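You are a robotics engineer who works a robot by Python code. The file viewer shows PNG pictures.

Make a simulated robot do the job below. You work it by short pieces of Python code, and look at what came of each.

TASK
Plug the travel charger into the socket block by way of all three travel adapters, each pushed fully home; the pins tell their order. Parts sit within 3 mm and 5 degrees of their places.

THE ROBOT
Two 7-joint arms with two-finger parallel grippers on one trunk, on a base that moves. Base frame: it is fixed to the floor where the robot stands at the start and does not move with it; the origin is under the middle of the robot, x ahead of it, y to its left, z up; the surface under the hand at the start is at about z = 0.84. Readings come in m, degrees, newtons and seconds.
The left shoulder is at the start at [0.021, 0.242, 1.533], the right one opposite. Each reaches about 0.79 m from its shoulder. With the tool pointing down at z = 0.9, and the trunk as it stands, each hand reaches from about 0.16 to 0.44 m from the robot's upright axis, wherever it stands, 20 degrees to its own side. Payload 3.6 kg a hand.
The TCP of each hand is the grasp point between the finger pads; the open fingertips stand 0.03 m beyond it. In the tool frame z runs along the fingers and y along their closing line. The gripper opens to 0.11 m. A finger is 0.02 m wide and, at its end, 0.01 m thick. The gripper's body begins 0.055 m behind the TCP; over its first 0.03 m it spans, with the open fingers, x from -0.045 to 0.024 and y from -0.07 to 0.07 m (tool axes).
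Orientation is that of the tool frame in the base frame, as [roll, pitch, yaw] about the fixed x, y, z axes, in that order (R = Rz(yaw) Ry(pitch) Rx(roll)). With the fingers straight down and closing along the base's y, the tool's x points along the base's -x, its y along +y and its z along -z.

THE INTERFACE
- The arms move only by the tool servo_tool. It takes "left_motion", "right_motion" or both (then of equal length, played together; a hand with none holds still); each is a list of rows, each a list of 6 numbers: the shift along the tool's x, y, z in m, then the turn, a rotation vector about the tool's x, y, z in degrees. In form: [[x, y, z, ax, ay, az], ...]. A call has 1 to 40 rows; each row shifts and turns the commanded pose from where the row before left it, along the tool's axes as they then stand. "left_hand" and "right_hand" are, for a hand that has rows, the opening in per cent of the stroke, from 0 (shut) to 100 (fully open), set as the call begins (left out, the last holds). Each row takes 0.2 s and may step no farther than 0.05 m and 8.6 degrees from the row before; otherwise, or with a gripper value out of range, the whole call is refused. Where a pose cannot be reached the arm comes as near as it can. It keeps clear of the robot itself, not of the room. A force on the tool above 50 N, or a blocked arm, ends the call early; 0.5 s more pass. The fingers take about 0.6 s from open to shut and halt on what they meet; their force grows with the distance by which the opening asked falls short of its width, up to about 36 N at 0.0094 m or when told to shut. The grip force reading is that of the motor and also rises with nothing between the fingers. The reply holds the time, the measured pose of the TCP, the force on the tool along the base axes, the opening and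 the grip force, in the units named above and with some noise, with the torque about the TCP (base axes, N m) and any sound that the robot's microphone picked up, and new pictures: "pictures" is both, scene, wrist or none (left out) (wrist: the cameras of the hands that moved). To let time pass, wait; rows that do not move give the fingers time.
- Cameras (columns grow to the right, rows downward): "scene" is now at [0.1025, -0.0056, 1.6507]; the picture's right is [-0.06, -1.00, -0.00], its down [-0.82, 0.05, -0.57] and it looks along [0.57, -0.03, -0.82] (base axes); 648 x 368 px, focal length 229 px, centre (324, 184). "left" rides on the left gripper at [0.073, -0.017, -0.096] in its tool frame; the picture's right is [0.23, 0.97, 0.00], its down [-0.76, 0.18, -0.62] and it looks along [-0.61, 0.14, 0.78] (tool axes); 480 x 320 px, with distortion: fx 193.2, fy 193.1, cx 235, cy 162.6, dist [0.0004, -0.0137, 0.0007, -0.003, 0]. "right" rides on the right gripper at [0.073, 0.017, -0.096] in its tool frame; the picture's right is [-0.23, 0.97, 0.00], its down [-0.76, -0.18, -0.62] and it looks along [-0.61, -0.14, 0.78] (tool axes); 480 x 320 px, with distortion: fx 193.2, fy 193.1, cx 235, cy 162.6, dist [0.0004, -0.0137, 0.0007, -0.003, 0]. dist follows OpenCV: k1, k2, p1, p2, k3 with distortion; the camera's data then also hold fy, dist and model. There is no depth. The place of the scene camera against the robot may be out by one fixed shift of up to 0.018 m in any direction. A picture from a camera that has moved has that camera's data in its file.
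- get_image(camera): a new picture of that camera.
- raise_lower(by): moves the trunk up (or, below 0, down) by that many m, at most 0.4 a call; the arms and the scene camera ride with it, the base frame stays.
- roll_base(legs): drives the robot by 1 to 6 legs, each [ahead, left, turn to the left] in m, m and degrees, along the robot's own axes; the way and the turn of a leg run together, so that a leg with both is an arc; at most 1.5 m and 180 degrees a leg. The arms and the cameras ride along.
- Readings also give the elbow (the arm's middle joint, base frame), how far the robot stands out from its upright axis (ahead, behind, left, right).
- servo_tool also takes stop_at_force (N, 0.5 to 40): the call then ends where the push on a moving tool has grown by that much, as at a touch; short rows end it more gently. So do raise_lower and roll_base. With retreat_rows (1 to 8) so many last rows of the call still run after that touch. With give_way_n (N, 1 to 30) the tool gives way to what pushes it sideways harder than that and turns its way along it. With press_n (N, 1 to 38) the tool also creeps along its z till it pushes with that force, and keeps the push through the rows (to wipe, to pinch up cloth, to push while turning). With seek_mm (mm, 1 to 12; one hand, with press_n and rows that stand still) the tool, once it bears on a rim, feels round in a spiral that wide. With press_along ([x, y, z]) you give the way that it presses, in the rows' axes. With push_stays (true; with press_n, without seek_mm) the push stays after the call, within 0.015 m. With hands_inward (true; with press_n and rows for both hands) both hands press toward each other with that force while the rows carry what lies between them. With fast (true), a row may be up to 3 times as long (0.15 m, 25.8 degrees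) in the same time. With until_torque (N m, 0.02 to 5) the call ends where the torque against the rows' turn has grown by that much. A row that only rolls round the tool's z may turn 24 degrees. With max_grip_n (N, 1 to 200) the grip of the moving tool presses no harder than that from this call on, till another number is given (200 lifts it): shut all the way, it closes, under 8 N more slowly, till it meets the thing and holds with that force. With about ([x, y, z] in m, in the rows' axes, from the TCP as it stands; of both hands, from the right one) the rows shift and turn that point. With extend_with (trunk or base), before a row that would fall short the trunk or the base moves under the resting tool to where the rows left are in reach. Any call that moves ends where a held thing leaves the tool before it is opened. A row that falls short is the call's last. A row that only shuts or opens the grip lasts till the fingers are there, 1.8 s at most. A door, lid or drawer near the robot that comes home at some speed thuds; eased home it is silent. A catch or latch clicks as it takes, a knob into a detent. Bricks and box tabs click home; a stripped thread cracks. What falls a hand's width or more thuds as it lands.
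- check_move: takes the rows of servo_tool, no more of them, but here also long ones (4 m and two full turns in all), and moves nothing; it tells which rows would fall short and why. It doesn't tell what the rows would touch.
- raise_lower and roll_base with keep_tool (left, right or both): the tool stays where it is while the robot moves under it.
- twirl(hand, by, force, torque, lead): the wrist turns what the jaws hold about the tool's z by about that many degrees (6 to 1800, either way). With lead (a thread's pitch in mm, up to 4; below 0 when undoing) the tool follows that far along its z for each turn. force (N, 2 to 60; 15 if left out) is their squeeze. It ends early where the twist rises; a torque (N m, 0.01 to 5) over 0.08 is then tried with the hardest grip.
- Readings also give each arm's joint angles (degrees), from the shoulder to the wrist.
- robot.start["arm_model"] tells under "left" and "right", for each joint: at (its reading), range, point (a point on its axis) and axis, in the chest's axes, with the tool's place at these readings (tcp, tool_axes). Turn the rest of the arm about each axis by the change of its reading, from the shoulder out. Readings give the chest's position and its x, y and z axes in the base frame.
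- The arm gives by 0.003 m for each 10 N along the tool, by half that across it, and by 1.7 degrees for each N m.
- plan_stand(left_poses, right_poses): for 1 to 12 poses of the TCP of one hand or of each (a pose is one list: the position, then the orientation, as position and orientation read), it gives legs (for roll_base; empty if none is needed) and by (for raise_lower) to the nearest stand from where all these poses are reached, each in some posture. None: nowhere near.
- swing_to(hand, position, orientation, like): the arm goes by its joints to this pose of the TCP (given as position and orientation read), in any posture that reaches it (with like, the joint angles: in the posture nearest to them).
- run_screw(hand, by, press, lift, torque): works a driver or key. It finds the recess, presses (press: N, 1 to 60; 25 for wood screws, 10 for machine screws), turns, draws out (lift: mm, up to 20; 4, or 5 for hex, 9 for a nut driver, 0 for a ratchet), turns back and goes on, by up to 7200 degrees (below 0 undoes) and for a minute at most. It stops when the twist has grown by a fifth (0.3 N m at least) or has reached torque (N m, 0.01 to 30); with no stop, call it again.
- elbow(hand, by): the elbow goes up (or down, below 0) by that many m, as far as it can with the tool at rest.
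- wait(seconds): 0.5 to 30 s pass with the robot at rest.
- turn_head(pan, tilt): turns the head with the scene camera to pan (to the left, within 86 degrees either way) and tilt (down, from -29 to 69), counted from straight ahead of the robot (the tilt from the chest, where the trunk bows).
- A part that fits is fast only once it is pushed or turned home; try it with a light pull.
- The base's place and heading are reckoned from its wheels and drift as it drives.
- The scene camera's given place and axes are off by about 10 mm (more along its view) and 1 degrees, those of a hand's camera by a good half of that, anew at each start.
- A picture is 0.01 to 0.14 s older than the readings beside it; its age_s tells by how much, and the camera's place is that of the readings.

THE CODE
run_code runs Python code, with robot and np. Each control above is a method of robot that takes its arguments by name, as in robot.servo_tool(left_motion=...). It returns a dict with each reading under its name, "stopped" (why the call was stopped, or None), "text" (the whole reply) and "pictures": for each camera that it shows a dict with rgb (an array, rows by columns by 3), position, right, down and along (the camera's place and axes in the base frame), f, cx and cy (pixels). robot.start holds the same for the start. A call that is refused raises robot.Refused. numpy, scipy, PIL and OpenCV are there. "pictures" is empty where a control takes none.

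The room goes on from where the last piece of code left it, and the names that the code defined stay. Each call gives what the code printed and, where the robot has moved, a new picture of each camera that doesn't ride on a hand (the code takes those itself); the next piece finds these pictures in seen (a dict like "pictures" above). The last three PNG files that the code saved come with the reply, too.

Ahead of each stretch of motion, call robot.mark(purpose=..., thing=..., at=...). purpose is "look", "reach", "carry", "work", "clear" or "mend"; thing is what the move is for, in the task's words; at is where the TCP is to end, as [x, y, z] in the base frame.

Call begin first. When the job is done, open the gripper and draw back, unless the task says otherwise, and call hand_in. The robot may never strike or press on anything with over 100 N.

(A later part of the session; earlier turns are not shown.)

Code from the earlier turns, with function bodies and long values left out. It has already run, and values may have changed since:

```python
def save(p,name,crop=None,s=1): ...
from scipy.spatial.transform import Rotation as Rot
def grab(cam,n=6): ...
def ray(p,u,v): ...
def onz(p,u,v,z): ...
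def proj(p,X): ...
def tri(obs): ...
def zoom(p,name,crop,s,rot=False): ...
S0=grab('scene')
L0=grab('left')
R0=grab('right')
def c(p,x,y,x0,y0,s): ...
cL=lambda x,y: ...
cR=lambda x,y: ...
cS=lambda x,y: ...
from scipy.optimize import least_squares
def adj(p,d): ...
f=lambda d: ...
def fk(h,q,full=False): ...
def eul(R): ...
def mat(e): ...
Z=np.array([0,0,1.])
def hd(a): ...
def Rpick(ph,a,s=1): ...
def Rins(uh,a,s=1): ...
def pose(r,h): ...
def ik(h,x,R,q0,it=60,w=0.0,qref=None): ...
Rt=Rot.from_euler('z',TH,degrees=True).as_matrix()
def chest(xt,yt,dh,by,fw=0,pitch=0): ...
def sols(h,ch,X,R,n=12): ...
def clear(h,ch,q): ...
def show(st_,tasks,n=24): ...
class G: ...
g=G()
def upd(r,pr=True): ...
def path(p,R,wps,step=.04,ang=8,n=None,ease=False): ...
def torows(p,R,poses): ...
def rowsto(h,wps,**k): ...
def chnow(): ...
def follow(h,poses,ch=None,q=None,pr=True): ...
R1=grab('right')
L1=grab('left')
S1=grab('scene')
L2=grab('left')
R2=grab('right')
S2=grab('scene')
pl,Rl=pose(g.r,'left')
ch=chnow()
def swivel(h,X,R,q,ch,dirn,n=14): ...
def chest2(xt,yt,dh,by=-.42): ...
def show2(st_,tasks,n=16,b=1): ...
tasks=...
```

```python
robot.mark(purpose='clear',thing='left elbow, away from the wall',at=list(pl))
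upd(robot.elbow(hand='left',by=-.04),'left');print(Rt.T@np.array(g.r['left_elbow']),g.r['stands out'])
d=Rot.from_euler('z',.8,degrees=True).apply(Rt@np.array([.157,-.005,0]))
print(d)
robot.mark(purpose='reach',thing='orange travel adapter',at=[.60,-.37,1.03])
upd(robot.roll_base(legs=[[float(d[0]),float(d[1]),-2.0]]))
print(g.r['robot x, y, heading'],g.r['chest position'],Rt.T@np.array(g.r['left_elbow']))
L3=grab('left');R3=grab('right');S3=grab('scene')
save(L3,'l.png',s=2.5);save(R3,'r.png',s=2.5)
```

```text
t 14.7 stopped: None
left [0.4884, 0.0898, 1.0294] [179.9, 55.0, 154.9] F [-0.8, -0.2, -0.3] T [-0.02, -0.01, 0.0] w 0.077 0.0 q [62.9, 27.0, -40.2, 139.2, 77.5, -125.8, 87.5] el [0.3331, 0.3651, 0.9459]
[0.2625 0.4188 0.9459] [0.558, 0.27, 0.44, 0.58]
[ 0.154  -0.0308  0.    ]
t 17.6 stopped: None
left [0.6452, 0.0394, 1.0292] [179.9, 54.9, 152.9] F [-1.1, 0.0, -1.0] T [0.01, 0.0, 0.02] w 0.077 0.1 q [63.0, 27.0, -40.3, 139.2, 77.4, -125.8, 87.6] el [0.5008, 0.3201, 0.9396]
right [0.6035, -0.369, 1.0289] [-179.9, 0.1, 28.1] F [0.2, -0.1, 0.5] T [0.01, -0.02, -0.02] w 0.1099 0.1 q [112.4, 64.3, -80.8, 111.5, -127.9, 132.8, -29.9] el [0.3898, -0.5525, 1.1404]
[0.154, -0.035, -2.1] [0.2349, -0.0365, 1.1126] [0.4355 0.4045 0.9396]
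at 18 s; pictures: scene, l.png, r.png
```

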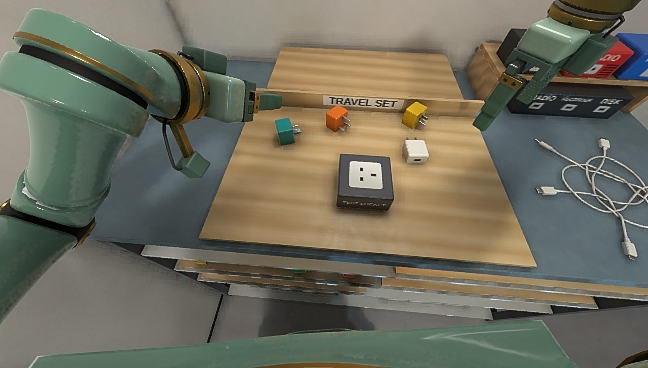

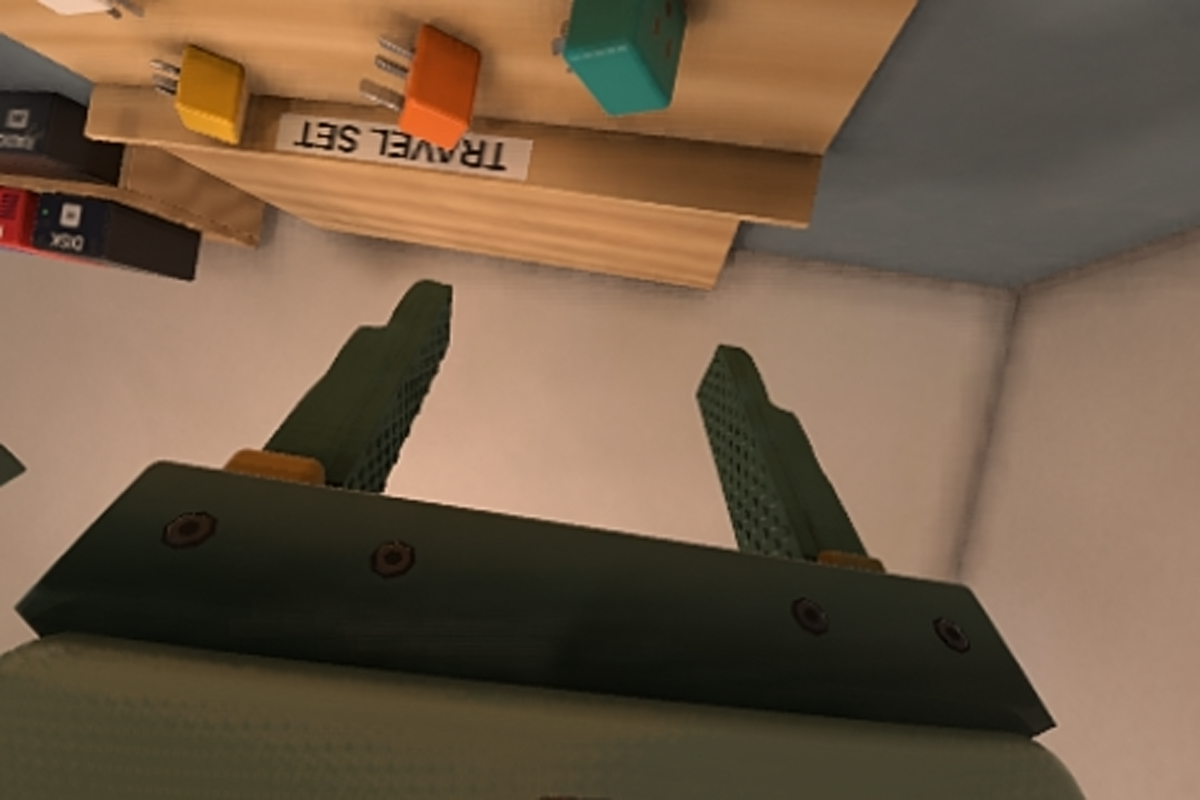

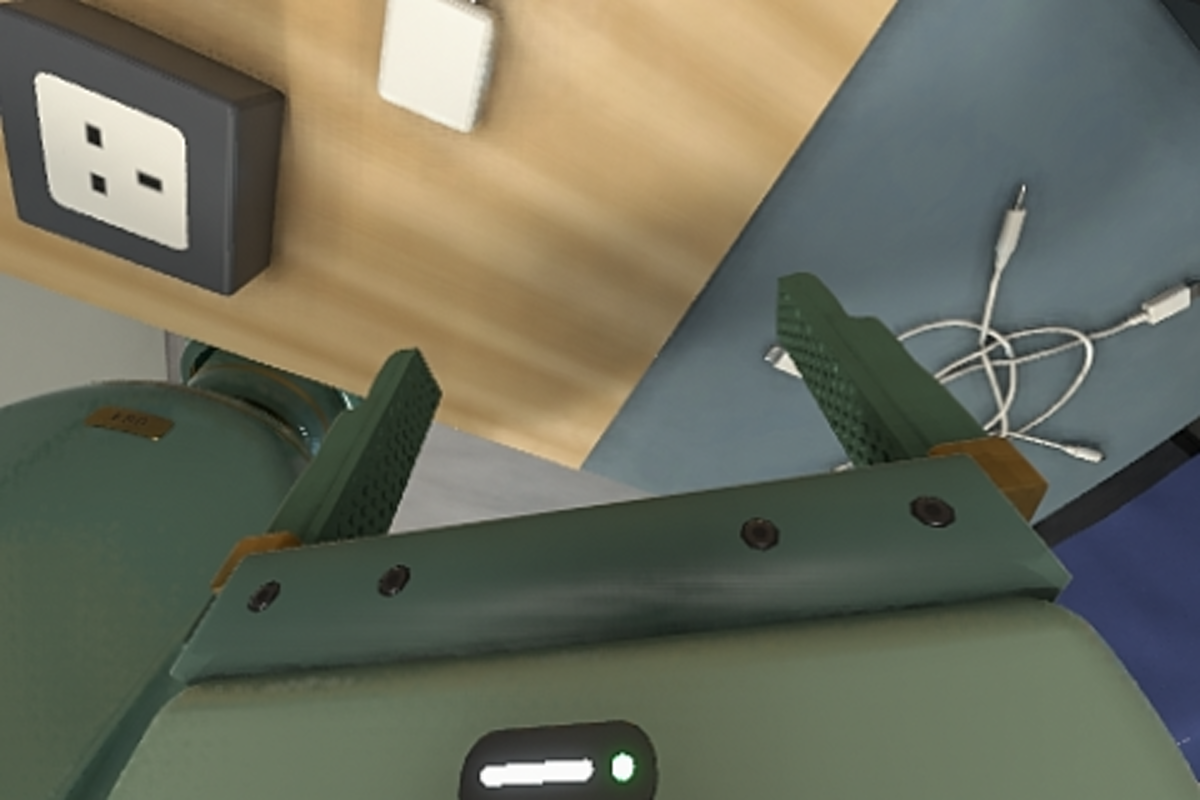

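```python
zoom(S3,'s.png',(268,92,360,152),13);zoom(S3,'s2.png',(330,92,440,217),9);zoom(L3,'l.png',(50,0,290,75),6)
```

```text
at 18 s; pictures: s.png, s2.png, l.png
```

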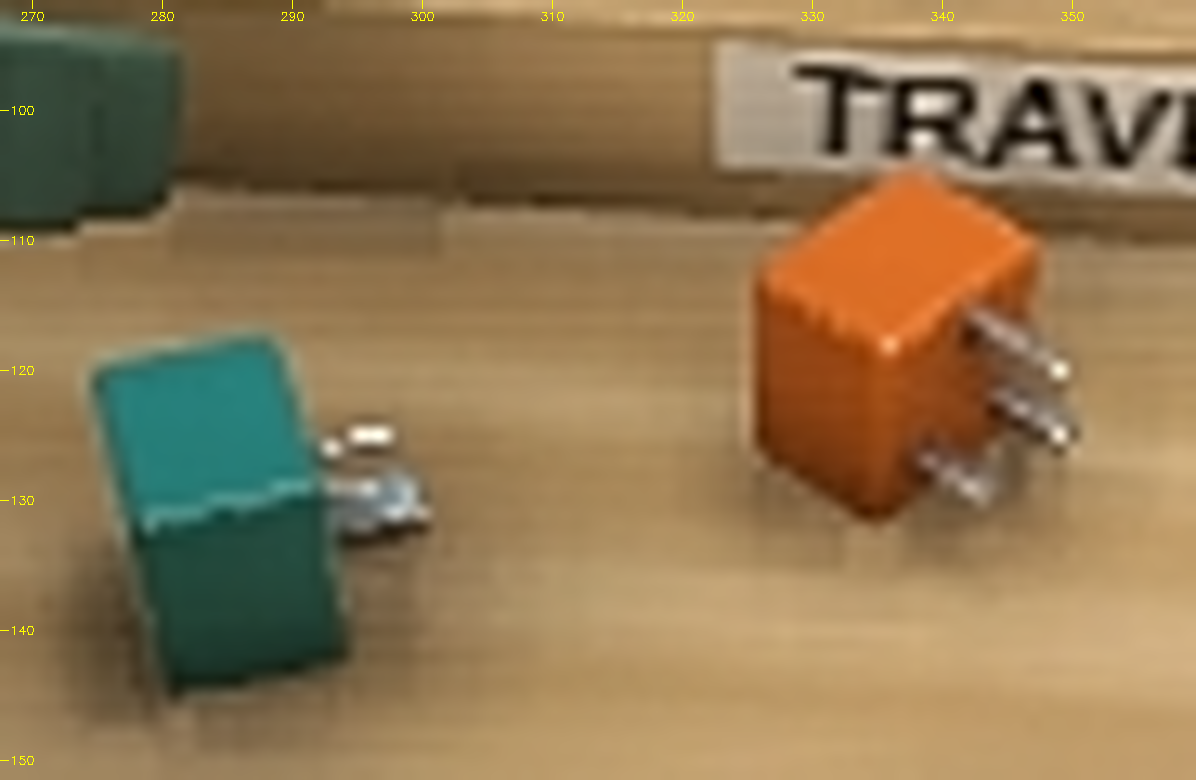

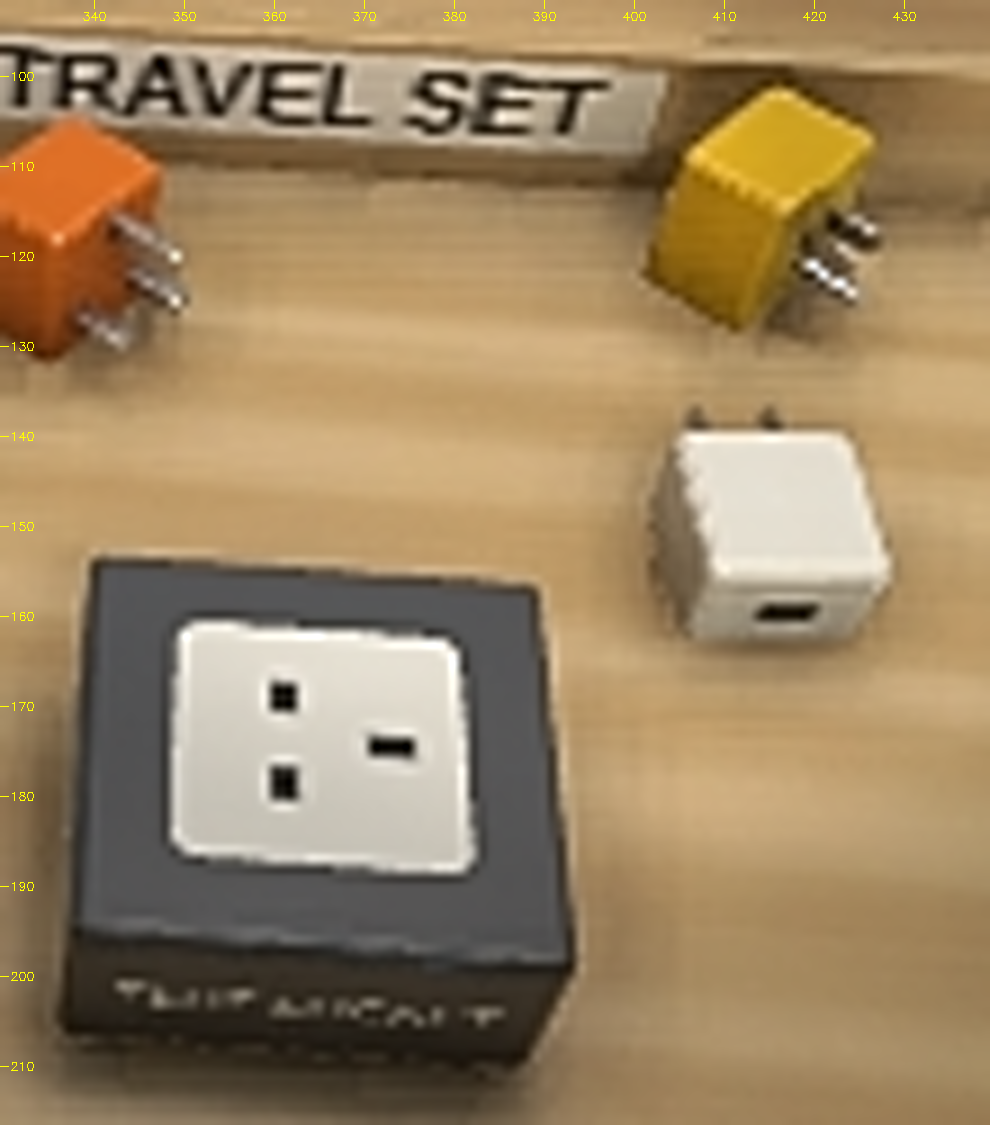

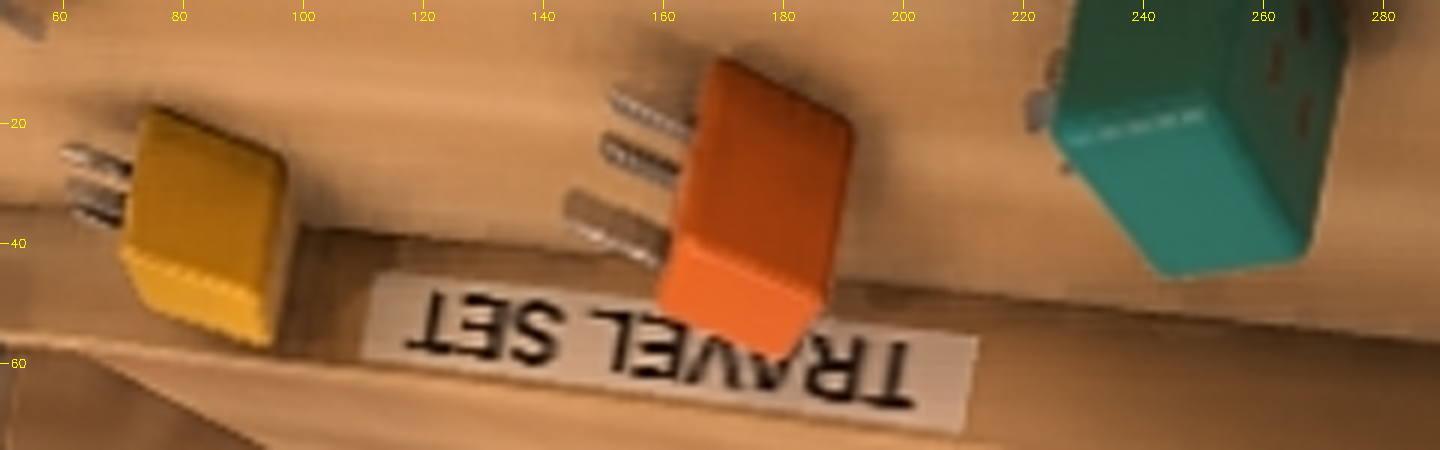

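```python
zoom(R3,'r.png',(0,0,125,125),8);zoom(R3,'r2.png',(110,125,200,235),9);zoom(R3,'r3.png',(300,95,400,205),9)
```

```text
at 18 s; pictures: r.png, r2.png, r3.png
```

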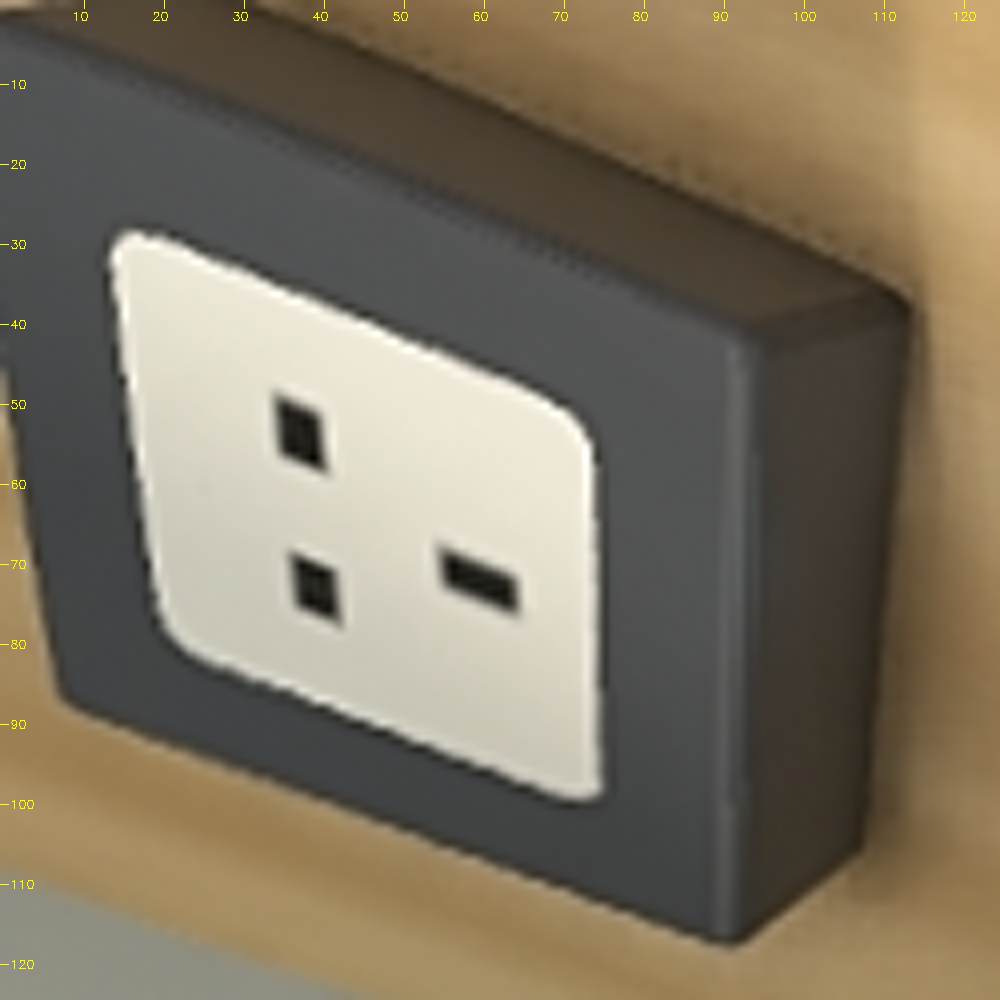

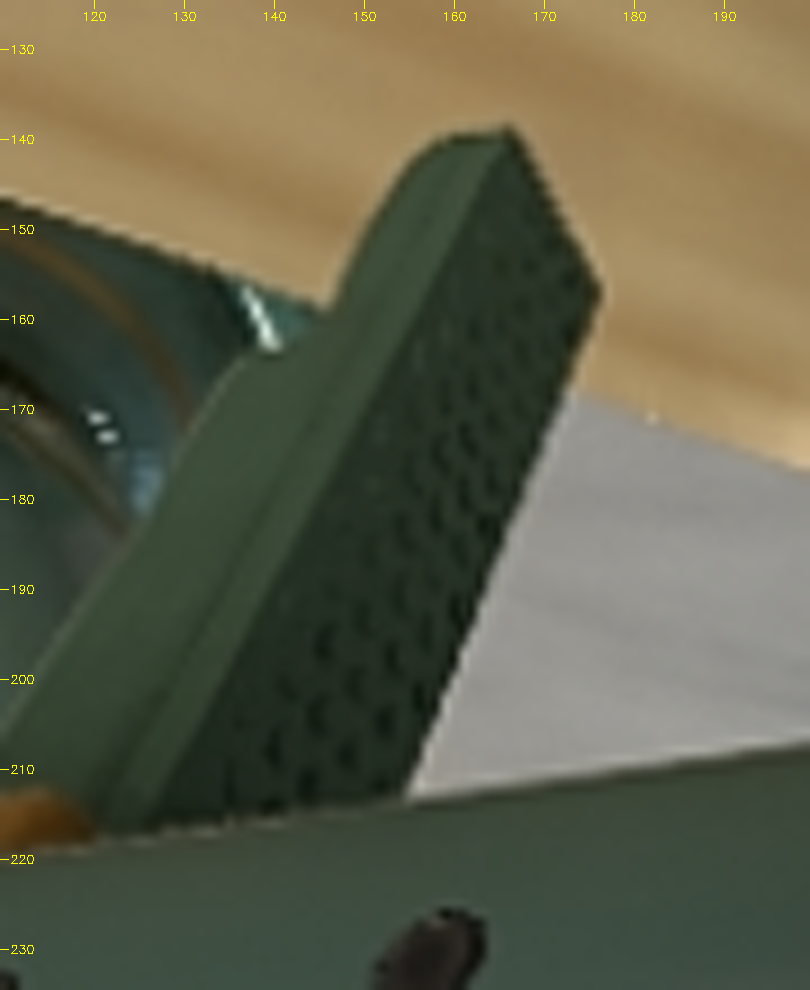

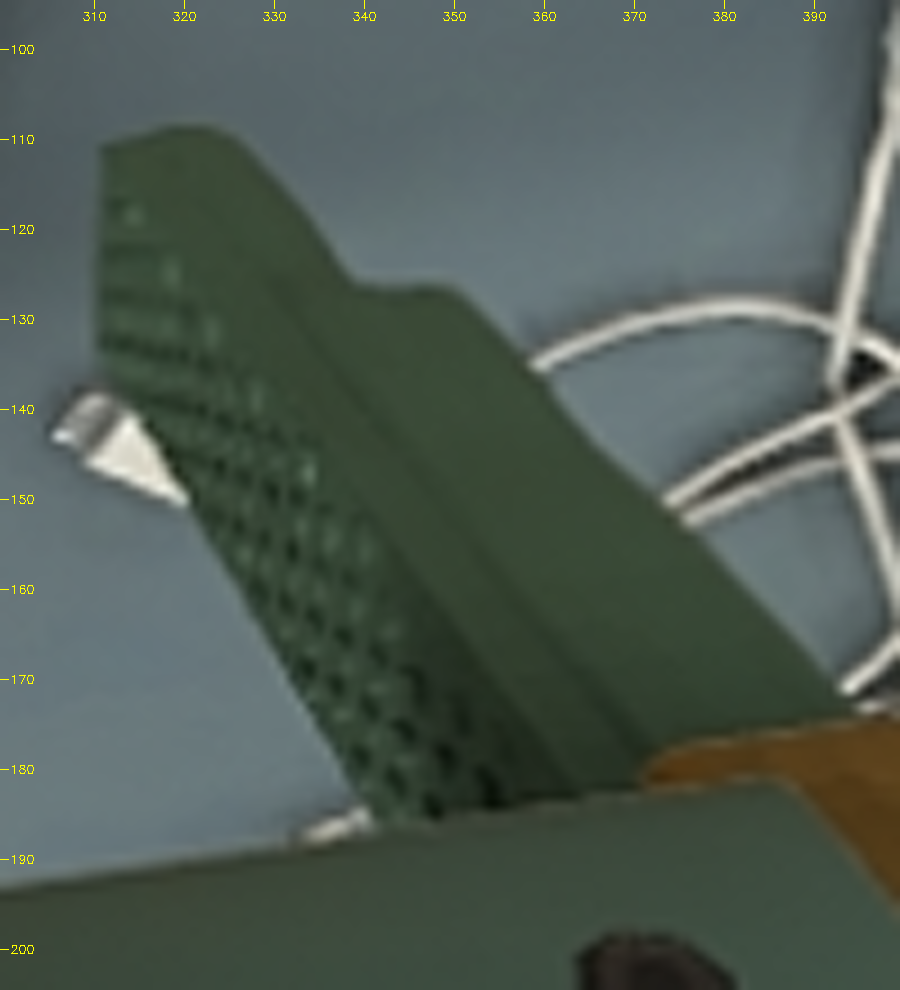

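```python
def blob(p,u,v,r=4,dark=True):
    im=p['rgb'].astype(float).mean(2)
    for k in range(3):
        ui,vi=int(round(u)),int(round(v));w=im[vi-r:vi+r+1,ui-r:ui+r+1]
        bg=np.median(np.r_[w[0],w[-1],w[:,0],w[:,-1]]);d=np.clip((bg-w) if dark else (w-bg),0,None);d=np.clip(d-.2*d.max(),0,None)
        yy,xx=np.mgrid[-r:r+1,-r:r+1];u,v=ui+(d*xx).sum()/d.sum(),vi+(d*yy).sum()/d.sum()
    return (p,u,v)
for p,cm,s in[(S0,'scene',0),(S1,'scene',0),(S2,'scene',0),(S3,'scene',1),(L0,'left',0),(L1,'left',0),(L2,'left',0),(L3,'left',1),(R0,'right',0),(R1,'right',0),(R2,'right',0),(R3,'right',1)]:
    p['cam']=cm;p['stand']=s
OBS={}
def ob(n,*o): OBS.setdefault(n,[]).extend(o)
cS2=lambda x,y:c(S2,x,y,285,55,7);cL2=lambda x,y:c(L2,x,y,60,20,6);cS3=lambda x,y:c(S3,x,y,268,92,13);cS3b=lambda x,y:c(S3,x,y,330,92,9);cL3=lambda x,y:c(L3,x,y,50,0,6);cR3=lambda x,y:c(R3,x,y,0,0,8)
ob('E',blob(*cL(479,317),4),blob(*cR(664,322),4),blob(*cS(716,617),2),blob(*cS2(686,455),3),blob(*cL2(224,100),5),blob(*cS3b(391,747),4),blob(*cR3(480,580),8))
ob('Hn',blob(*cR(757,285),3),blob(*cS(647,637),2),blob(*cS2(616,472),3),blob(*cL2(268,78),4),blob(*cS3b(284,783),4),blob(*cR3(316,590),7))
ob('Hf',blob(*cR(726,354),3),blob(*cS(653,582),2),blob(*cS2(616,426),3),blob(*cL2(340,137),4),blob(*cS3b(283,696),4),blob(*cR3(300,433),7))
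ob('usb',cL(196,343),cR(233,476),cS(999,522),cS2(947,414),cS3b(787,612))
ob('bR',c(S0,1077,762,270,120,7),c(R0,546,131,0,0,2.5),c(R1,666,241,0,0,2.5),c(R2,699,344,0,0,2.5),c(R3,581,468,0,0,2.5),(S2,514.5,193),(S3,536,266.5))
ob('bL',c(S0,35,652,270,120,7),c(L0,662,290,0,0,2.5),(S2,239,166),(S3,199,237.5))
ob('lab_tl',cS2(386,51),cS3(718,38),cL2(937,462),cL3(965,433),c(L1,750,125,80,0,5))
ob('lab_tr',cS2(880,85),cS3b(668,73),cL2(505,396),cL3(362,357),c(L1,387,85,80,0,5))
ob('lab_bl',cS2(386,117),cS3(718,168),cL2(942,404),cL3(978,337),c(L1,757,70,80,0,5))
ob('fenceLb',c(L1,1143,85,80,0,5),c(L2,734,233,0,0,2.5),c(L3,823,156,0,0,2.5))
ob('fenceLt',c(L1,1123,184,80,0,5),c(L2,724,280,0,0,2.5),c(L3,808,227,0,0,2.5))
ob('fenceRt',c(L1,80,76,80,0,5),cL2(140,355),c(L3,84,136,0,0,2.5),c(S0,1033,195,270,120,7))
# fingertip corners in the tool frame
FING={'right':[([.01,-.055,.03],c(R3,512,124,110,125,9)[1:]),([-.01,-.055,.03],c(R3,603,291,110,125,9)[1:]),([.01,.055,.03],c(R3,101,147,300,95,9)[1:]),([-.01,.055,.03],c(R3,95,362,300,95,9)[1:])],
 'left':[([.01,-.055,.03],cL(850,205)[1:]),([-.01,-.055,.03],cL(853,372)[1:]),([.01,.055,.03],c(L0,772,355,0,0,2.5)[1:]),([-.01,.055,.03],c(L0,743,402,0,0,2.5)[1:])]}
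def toolcam(p,r,h):
    x,R=pose(r,h);q=dict(p);q['position']=R.T@(p['position']-x)
    for k in('right','down','along'):q[k]=R.T@p[k]
    return q
TC={}
for h,p in(('right',R0),('left',L0)):
    q=dict(p);sg=1 if h=='right' else -1
    R=np.diag([-1.,1,-1]);t=toolcam(p,robot.start,h);print(h,{k:t[k] for k in('position','right','down','along')})
    pos=np.array([.073,.017*sg,-.096]);al=-pos/np.linalg.norm(pos);ri=np.array([-.017*sg,.073,0]);ri/=np.linalg.norm(ri)
    q.update(position=pos,along=al,right=ri,down=np.cross(al,ri));TC[h]=q;print({k:q[k] for k in('position','right','down','along')})
    for X,uv in FING[h]:print(X,proj(q,np.array(X))[0]-uv)
def cadj(p,d):
    A=np.stack([p['right'],p['down'],p['along']],1);q=dict(p)
    q['position']=p['position']+A@d[:3];A=A@Rot.from_rotvec(d[3:]).as_matrix()
    q['right'],q['down'],q['along']=A.T;return q
CAL=dict(scene=np.zeros(6),left=np.zeros(6),right=np.zeros(6),odo=np.zeros(3),shift=np.zeros(3))
def fix(p,C=None):
    C=C or CAL;q=cadj(p,C[p['cam']])
    if p['cam']=='scene':q['position']=q['position']+C['shift']
    if p['stand']==0:
        R=Rot.from_euler('z',C['odo'][2]).as_matrix();q['position']=R@q['position']+[C['odo'][0],C['odo'][1],0]
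        for k in('right','down','along'):q[k]=R@q[k]
    return q
def BA(pr=True):
    global CAL,PT
    names=list(OBS);X0=[tri([(fix(p),u,v) for p,u,v in OBS[n]])[0] for n in names]
    def un(x): return dict(scene=x[:6],left=x[6:12],right=x[12:18],odo=x[18:21],shift=x[21:24],tip=x[24:27]),x[27:].reshape(-1,3)
    def f(x,pr=False):
        C,X=un(x);e=[];cache={}
        for n,Xi in zip(names,X):
            ee=[]
            for p,u,v in OBS[n]:
                if id(p) not in cache:cache[id(p)]=fix(p,C)
                ee.append(proj(cache[id(p)],Xi)[0]-[u,v])
            if pr:print(n,Xi,np.round(np.array(ee).ravel(),1))
            e.append(np.array(ee).ravel()/.4)
        for h in FING:
            q=cadj(TC[h],C[h])
            ee=np.concatenate([proj(q,np.array(X_)+[np.sign(X_[0])*C['tip'][0],np.sign(X_[1])*C['tip'][1],C['tip'][2]])[0]-uv for X_,uv in FING[h]]);e.append(ee/.5)
            if pr:print(h,'fingers',np.round(ee,1))
        e+=[C['scene']/[.01,.01,.015,.015,.015,.015],C['left']/([.004]*3+[.008]*3),C['right']/([.004]*3+[.008]*3),C['odo']/[.004,.004,.008],C['shift']/.01,C['tip']/[.0005,.0005,.001]]
        return np.concatenate(e)
    s=least_squares(f,np.r_[CAL['scene'],CAL['left'],CAL['right'],CAL['odo'],CAL['shift'],np.zeros(3),np.ravel(X0)],loss='soft_l1',f_scale=2,x_scale=.01)
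    f(s.x,pr);CAL,X=un(s.x);PT=dict(zip(names,X));print(CAL)
BA()
```

```text
right {'position': array([ 0.0718,  0.017 , -0.0951]), 'right': array([-0.227 ,  0.9739, -0.    ]), 'down': array([-0.7628, -0.1778, -0.6217]), 'along': array([-0.6054, -0.1412,  0.7833])}
{'position': array([ 0.073,  0.017, -0.096]), 'right': array([-0.2268,  0.9739,  0.    ]), 'down': array([-0.7677, -0.1788, -0.6154]), 'along': array([-0.5994, -0.1396,  0.7882])}
[0.01, -0.055, 0.03] [-4.9914  2.8461]
[-0.01, -0.055, 0.03] [-4.018   4.5665]
[0.01, 0.055, 0.03] [-0.946  -0.7962]
[-0.01, 0.055, 0.03] [-0.3878  0.2301]
left {'position': array([ 0.0731, -0.0167, -0.0962]), 'right': array([ 0.2268,  0.974 , -0.0004]), 'down': array([-0.7618,  0.1771, -0.6232]), 'along': array([-0.6069,  0.1417,  0.7821])}
{'position': array([ 0.073, -0.017, -0.096]), 'right': array([0.2268, 0.9739, 0.    ]), 'down': array([-0.7677,  0.1788, -0.6154]), 'along': array([-0.5994,  0.1396,  0.7882])}
[0.01, -0.055, 0.03] [3.5547 0.9893]
[-0.01, -0.055, 0.03] [3.2996 2.1645]
[0.01, 0.055, 0.03] [-0.4681 -0.4231]
[-0.01, 0.055, 0.03] [0.2009 0.9598]
E [ 0.5684 -0.1699  0.9008] [-0.9 -0.3  0.2  0.2  0.1 -0.2  0.1 -0.5  2.7 -3.2  0.3 -0.  -0.2  0.3]
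Hn [ 0.5616 -0.1457  0.8998] [ 0.2 -0.1  0.1  0.1 -0.1 -0.2 -0.   0.2  0.   0.3  0.1 -0.1]
Hf [ 0.5835 -0.1496  0.8996] [ 0.1 -0.1 -0.1  0.  -0.1 -0.2 -0.3  0.2 -0.1  0.3  0.1 -0.2]
usb [ 0.6226 -0.2835  0.8661] [-0.1  0.4  0.   0.1  0.2  0.4 -0.   0.  -0.1  0.2]
bR [ 0.3914 -0.4178  0.8492] [ 0.1  0.2 -0.3 -0.3 -0.3  0.9  0.8 -0.5 -1.2 -0.1  0.7 -0.2 -0.6 -0.2]
bL [0.4981 0.155  0.8447] [-0.1 -0.5 -0.1 -0.1 -0.4 -0.1  0.3  0.2]
lab_tl [ 0.8344 -0.1011  0.8893] [-0.  -0.1  0.1  0.1 -0.   0.3  0.1 -0.2 -0.1  0. ]
lab_tr [ 0.7942 -0.2988  0.89  ] [-0.1  0.3  0.1  0.2  0.2  0.   0.   0.2 -0.2  0.2]
lab_bl [ 0.8303 -0.1009  0.8635] [-0.5 -0.2  0.1 -0.2  0.4 -0.5 -0.4  0.  -0.1 -0. ]
fenceLb [0.865  0.0893 0.8523] [ 0.2  0.3 -0.2  0.3 -0.  -0.4]
fenceLt [0.8706 0.0885 0.8968] [ 0.4 -0.1  0.1 -0.1 -0.3  0.1]
fenceRt [ 0.76   -0.4859  0.8961] [-0.1 -0.8 -0.1  0.   0.3  0.8  0.1  0.6]
right fingers [ 0.4  0.3 -0.1  0.7 -0.2  0.1 -0.1 -0.9]
left fingers [ 0.1 -0.1  0.1  0.5 -0.5 -0.5  0.5  0.5]
{'scene': array([ 0.0055,  0.0062, -0.0212, -0.0141,  0.0076, -0.0001]), 'left': array([ 0.0027,  0.002 , -0.0007,  0.0095, -0.0092, -0.0029]), 'right': array([-0.0027,  0.0019, -0.0095, -0.0044,  0.0044, -0.0157]), 'odo': array([-0.0017,  0.0011, -0.0008]), 'shift': array([-0.0119, -0.0023,  0.0031]), 'tip': array([-0.0002,  0.0017,  0.0004])}
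at 18 s; pictures: none, as the robot has not moved
```

```python
for h in TC:
    sg=1 if h=='right' else -1
    al=np.array([-.6066,-.1413*sg,.7823]);al/=np.linalg.norm(al);ri=np.array([-.2269*sg,.9739,0]);ri-=al*(ri@al);ri/=np.linalg.norm(ri)
    TC[h].update(along=al,right=ri,down=np.cross(al,ri))
OBS['E'][4]=cL2(224,100)
BA()
def boxpts(b):
    # b: cx,cy,z0,heading of pins,L (along pins),W,H ; corners keyed (front/back, left/right, top/bottom)
    p=hd(b[3]);l=np.cross(Z,p);o={}
    for a,sa in(('f',1),('b',-1)):
        for e,se in(('l',1),('r',-1)):
            for t,stt in(('t',1),('b',0)): o[a+e+t]=np.array([b[0],b[1],b[2]])+sa*b[4]/2*p+se*b[5]/2*l+stt*b[6]*Z
    return o
def fitbox(obs,b0,pr=True):
    ob_=[(k,fix(p),u,v) for k,(p,u,v) in obs]
    def f(b):
        o=boxpts(b);return np.concatenate([proj(p,o[k])[0]-[u,v] for k,p,u,v in ob_])
    s=least_squares(f,b0,x_scale=[.01,.01,.01,10,.01,.01,.01],loss='soft_l1')
    if pr:print(s.x,np.round(s.fun,1))
    return s.x
B={}
B['O']=fitbox([('brt',cS3(752,270)),('blt',cS3(915,162)),('flt',cS3(1045,243)),('frt',cS3(888,352)),('frb',cS3(878,528)),('brb',cS3(757,448)),
 ('frb',cL3(715,52)),('brb',cL3(857,124)),('frt',cL3(680,232)),('brt',cL3(828,300)),('flt',cL3(655,305)),('blt',cL3(782,366)),
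 ('brt',cS2(403,145)),('blt',cS2(478,97)),('flt',cS2(540,137)),('frb',cS2(457,273)),('brb',cS2(400,235)),('brb',cL(744,659)),('brt',cL(767,785)),('blb',cL(805,713)) ][:-3],[.765,-.127,.85,-141,.032,.04,.04])
B['Y']=fitbox([('brt',cS3b(685,153)),('blt',cS3b(780,83)),('flt',cS3b(880,140)),('frt',cS3b(786,210)),('frb',cS3b(738,335)),('brb',cS3b(640,275)),
 ('frb',cL3(147,103)),('brb',cL3(290,160)),('frt',cL3(118,247)),('brt',cL3(262,305)),('flt',cL3(143,305)),('blt',cL3(272,350)),
 ('brt',cS2(888,132)),('blt',cS2(955,90)),('flt',cS2(1024,127)),('frb',cS2(920,260)),('brb',cS2(862,226))],[.76,-.317,.85,-141,.032,.04,.04])
B['T']=fitbox([('blt',cS3(88,370)),('flt',cS3(275,331)),('frt',cS3(322,487)),('brt',cS3(140,527)),('frb',cS3(352,658)),('brb',cS3(168,698)),
 ('frt',cL3(1050,138)),('brt',cL3(1212,112)),('flt',cL3(1165,282)),('blt',cL3(1308,260)),('blb',cL3(1353,35)),
 ('frt',cL(990,730)),('brt',cL(1090,730)),('flt',cL(1003,808)),('blt',cL(1087,810)),('brb',cL(1094,658)),('frt',cR(1040,595)),('brt',cR(1138,568)),('flt',cR(1024,679)),('blt',cR(1118,648)),('brb',cR(1054,498))],[.735,0,.85,-94,.032,.04,.04])
B['C']=fitbox([('flt',cS3b(674,431)),('frt',cS3b(846,432)),('brt',cS3b(893,577)),('blt',cS3b(711,578)),('blb',cS3b(688,644)),('brb',cS3b(862,644)),
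 ('blt',c(R3,377,93,0,0,2.5)),('brt',c(R3,470,134,0,0,2.5)),('brt',cL(95,350)),('blt',cL(240,387)),('flt',cL(266,495)),('frt',cL(126,461)),('brt',cR(171,501)),('blt',cR(307,495)),('flt',cR(295,603)),('frt',cR(171,611))],[.65,-.287,.85,-5,.045,.04,.026])
fl,fr=PT['fenceLb'],PT['fenceRt']
n=np.cross(Z,fl-fr);n[2]=0;n/=np.linalg.norm(n)
for k in B:print(k,'to label line',(np.r_[B[k][:2],0]-PT['lab_tr'])@n,(np.r_[B[k][:2],0]-PT['lab_bl'])@n)
```

```text
E [ 0.569  -0.1693  0.8984] [-0.3 -0.2  0.1  0.  -0.  -0.1 -0.1 -0.2  0.  -0.1 -0.   0.2 -0.  -0.1]
Hn [ 0.5619 -0.1455  0.8987] [ 0.2  0.   0.2  0.   0.  -0.3  0.2 -0.1  0.2  0.1  0.1  0.1]
Hf [ 0.5839 -0.1495  0.8985] [ 0.1  0.  -0.  -0.  -0.  -0.3 -0.  -0.1  0.   0.1  0.  -0. ]
usb [ 0.6231 -0.2835  0.8646] [-0.2  0.5  0.   0.1  0.1  0.5 -0.   0.1 -0.1  0.2]
bR [ 0.3912 -0.4176  0.8482] [ 0.1  0.3 -0.3 -0.2 -0.3  0.8  0.7 -0.5 -1.2 -0.1  0.7 -0.2 -0.6 -0.2]
bL [0.4974 0.1552 0.8442] [-0.1 -0.4 -0.1  0.1 -0.4 -0.1  0.2  0.3]
lab_tl [ 0.8338 -0.1006  0.8888] [ 0.  -0.1  0.1  0.1 -0.1  0.3  0.1 -0.2  0.  -0. ]
lab_tr [ 0.7945 -0.2984  0.8895] [-0.1  0.3  0.1  0.1  0.1  0.  -0.   0.1 -0.1  0.1]
lab_bl [ 0.8296 -0.1004  0.8632] [-0.5 -0.2  0.2 -0.2  0.4 -0.4 -0.4  0.  -0.  -0.1]
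fenceLb [0.8652 0.0891 0.8509] [ 0.3  0.3 -0.2  0.3 -0.  -0.4]
fenceLt [0.8708 0.0884 0.8955] [ 0.5 -0.1 -0.  -0.1 -0.3  0.1]
fenceRt [ 0.761  -0.4859  0.8957] [-0.  -0.8 -0.2 -0.   0.3  0.7  0.1  0.4]
right fingers [ 0.3  0.3 -0.1  0.6 -0.1  0.1 -0.1 -0.9]
left fingers [ 0.1 -0.2  0.2  0.4 -0.6 -0.5  0.4  0.4]
{'scene': array([ 0.0047,  0.0067, -0.0209, -0.0135,  0.008 , -0.0007]), 'left': array([ 0.0024,  0.0008, -0.0005,  0.0091, -0.0071, -0.0042]), 'right': array([-0.0025,  0.0003, -0.009 , -0.0067,  0.0035, -0.0148]), 'odo': array([-0.0018,  0.0014, -0.0012]), 'shift': array([-0.0122, -0.0024,  0.0027]), 'tip': array([-0.0002,  0.0013, -0.0002])}
[   0.7631   -0.1271    0.8503 -139.3284    0.0329    0.0431    0.041 ] [ 0.2  0.2 -0.   0.1  0.3  0.   0.2  0.4  0.1  0.3 -0.4 -0.1 -0.1 -0.   0.2  0.3  0.3  0.6 -0.2 -0.1 -0.2  0.4  0.2 -1.   0.1 -0.4 -0.1  0.5  0.1 -0.5 -0.1
 -0.1 -0.5  0.3]
[   0.7582   -0.3182    0.8506 -142.9389    0.033     0.0434    0.0414] [-0.1 -0.1 -0.1 -0.   0.4  0.1  0.4  0.4 -0.1  0.  -0.1 -0.1  0.1  0.2 -0.3  0.1  0.2  0.8  0.1 -0.4 -0.   0.1 -0.  -0.1  0.  -0.1 -0.1  0.3  0.   0.   0.2
  0.5 -0.9  0.1]
[  0.7278  -0.0009   0.8512 -78.5062   0.0317   0.0414   0.0421] [-0.3 -0.4 -0.9 -0.1 -0.5  0.  -0.9 -0.1 -0.8  0.5 -0.1  0.3 -0.2  0.2  0.  -1.6 -0.3 -0.6  0.  -0.4 -0.5  0.1 -0.4  0.6 -2.3  0.8  0.2  0.3 -0.   0.3  0.1
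  0.3 -0.4  0.7  0.2  0.4 -0.2  0.3  0.3  0.9 -0.1 -0. ]
[ 0.6474 -0.2862  0.8526 -5.8371  0.0461  0.0428  0.0238] [-0.   0.3  0.1  0.4  0.1  0.   0.1 -0.2 -0.8 -0.4 -0.6 -0.2 -0.1  0.7  0.3 -0.  -0.  -0.1  0.3 -0.  -0.1  0.6  0.1  0.6  0.7  0.7 -0.1 -0.1 -0.7 -0.4 -0.4
 -0.1]
O to label line 0.06134625841004974 0.060584120405261725
Y to label line 0.03212732056772495 0.03136518256293694
T to label line 0.11865943157946103 0.117897293574673
C to label line 0.14688171549678 0.14611957749199198
at 18 s; pictures: none, as the robot has not moved
```

```python
def go(h,wps,hand=None,step=.035,ang=7,n=None,chk=True,**k):
    rows=rowsto(h,wps,step=step,ang=ang,n=n)
    if chk:
        t=robot.check_move(**{h+'_motion':rows})['text']
        if 'every row' not in t: print('NOT MOVED',t);return None
    a={h+'_motion':rows}
    if hand is not None:a[h+'_hand']=hand
    return upd(robot.servo_tool(**a,**k),h)
def shot(cam,n=6):
    p=grab(cam,n);p['cam']=cam;p['stand']=1;return p
def grasp_pose(b,a,s,ztcp,back=.002):
    R=Rpick(b[3],a,s);cen=np.array([b[0],b[1],b[2]+b[6]/2])-back*hd(b[3])
    return cen+R[:,2]*(ztcp-cen[2])/R[2,2],R
Xg,Rg=grasp_pose(B['O'],12,-1,.887);Xp=Xg-.065*Rg[:,2];print(Xg,Xp)
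pr_,Rr_=pose(g.r,'right')
W=[(pr_*.25+Xp*.75+[0,0,.02],Rot.from_rotvec(Rot.from_matrix(Rg@Rr_.T).as_rotvec()*.8).as_matrix()@Rr_),(Xp,Rg)]
follow('right',path(pr_,Rr_,W+[(Xg,Rg)]))
print(robot.check_move(right_motion=rowsto('right',W+[(Xg,Rg)]))['text'])
robot.mark(purpose='reach',thing='orange travel adapter',at=list(Xg))
if go('right',W,hand=58):
    R4=shot('right');S4=shot('scene');L4=shot('left');save(R4,'r.png',s=2.5);save(L4,'l.png',s=2.5)
```

```text
[ 0.7673 -0.1236  0.887 ] [ 0.7775 -0.1148  0.9506]
0 [ 111.   57.  -82.  108. -129.  132.  -28.] 0.0 [ 0.52 -0.45  1.14] [0.28 0.71]
3 [ 110.   34.  -86.   88. -130.  132.  -30.] 0.0 [ 0.58 -0.34  1.15] [0.28 0.59]
6 [ 110.   11.  -91.   59. -130.  130.  -40.] 0.0001 [ 0.6  -0.22  1.14] [0.28 0.48]
9 [ 104.   -2.  -94.   38. -131.  125.  -47.] 0.0001 [ 0.59 -0.14  1.11] [0.26 0.44]
10 [ 100.   -0.  -93.   42. -131.  121.  -43.] 0.0 [ 0.6  -0.16  1.09] [0.23 0.44]
every row is in reach
t 20.1 stopped: None
right [0.7769, -0.1147, 0.9534] [-179.9, 12.4, 40.4] F [-0.1, 0.4, -0.7] T [0.0, -0.03, 0.04] w 0.0641 0.0 q [107.7, -6.7, -97.8, 29.2, -127.7, 128.5, -53.0] el [0.5535, -0.2227, 1.1295]
at 20 s; pictures: scene, r.png, l.png
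```

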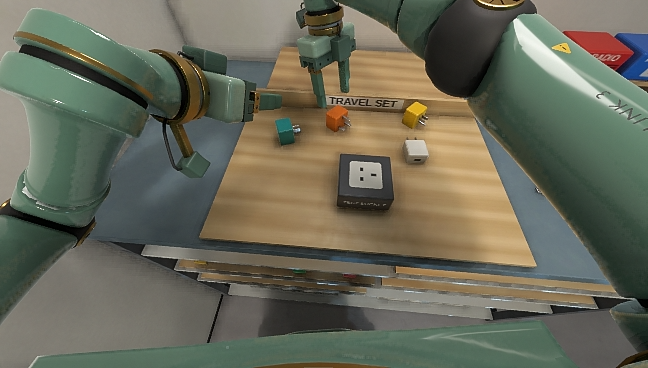

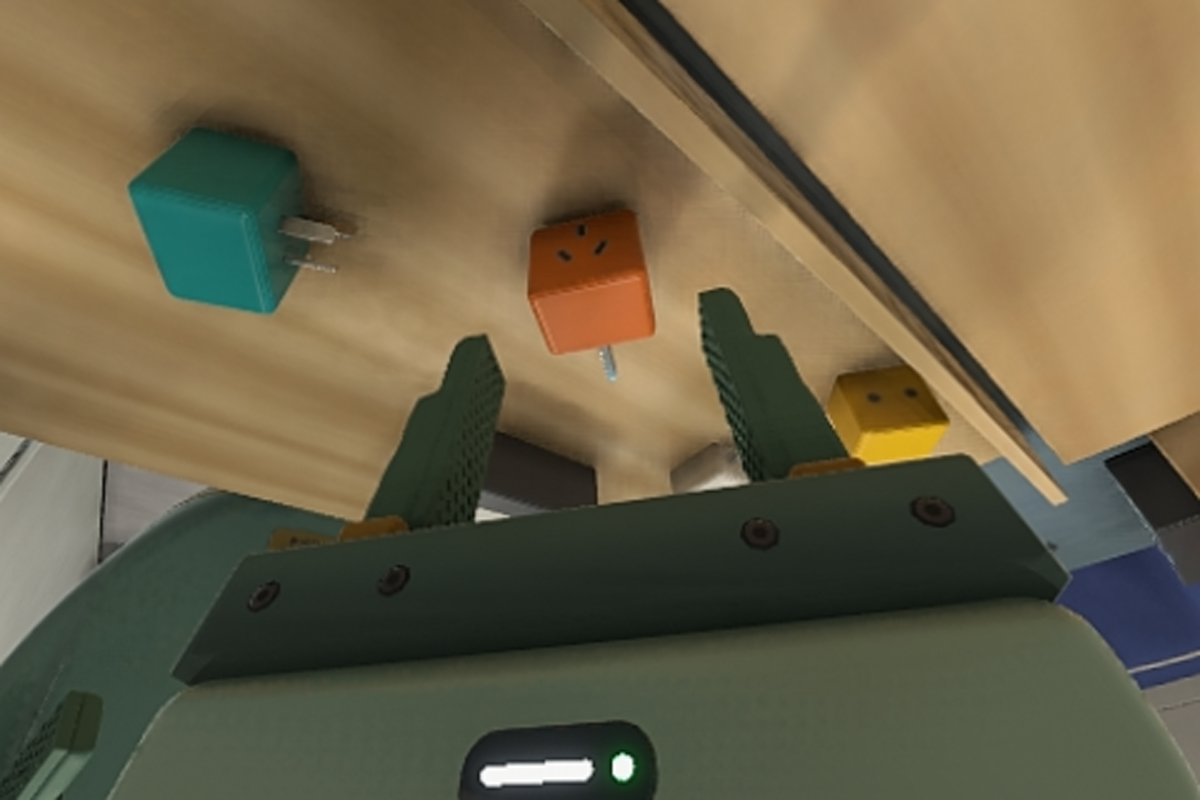

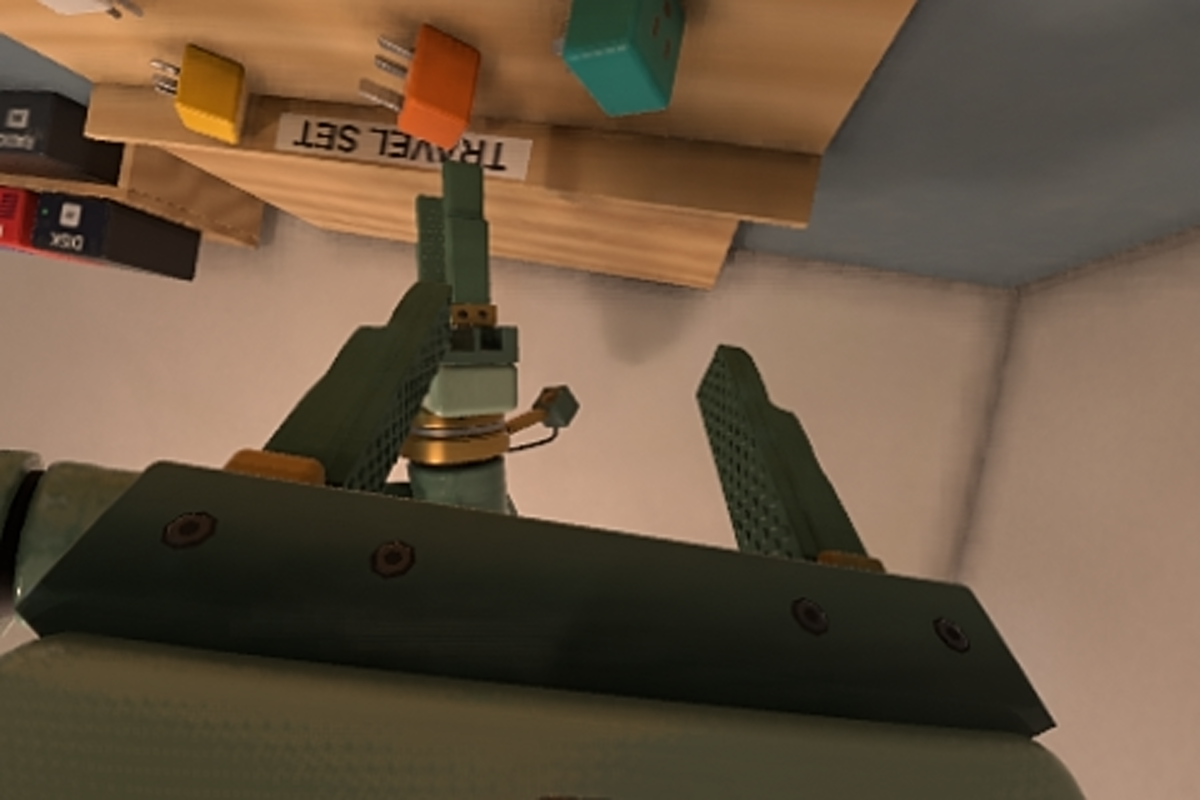

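```python
R4=shot('right',10)
zoom(R4,'r.png',(180,70,300,165),10);zoom(R4,'r2.png',(45,40,155,132),10);zoom(R4,'r3.png',(320,130,430,210),10)
```

```text
at 20 s; pictures: r.png, r2.png, r3.png
```

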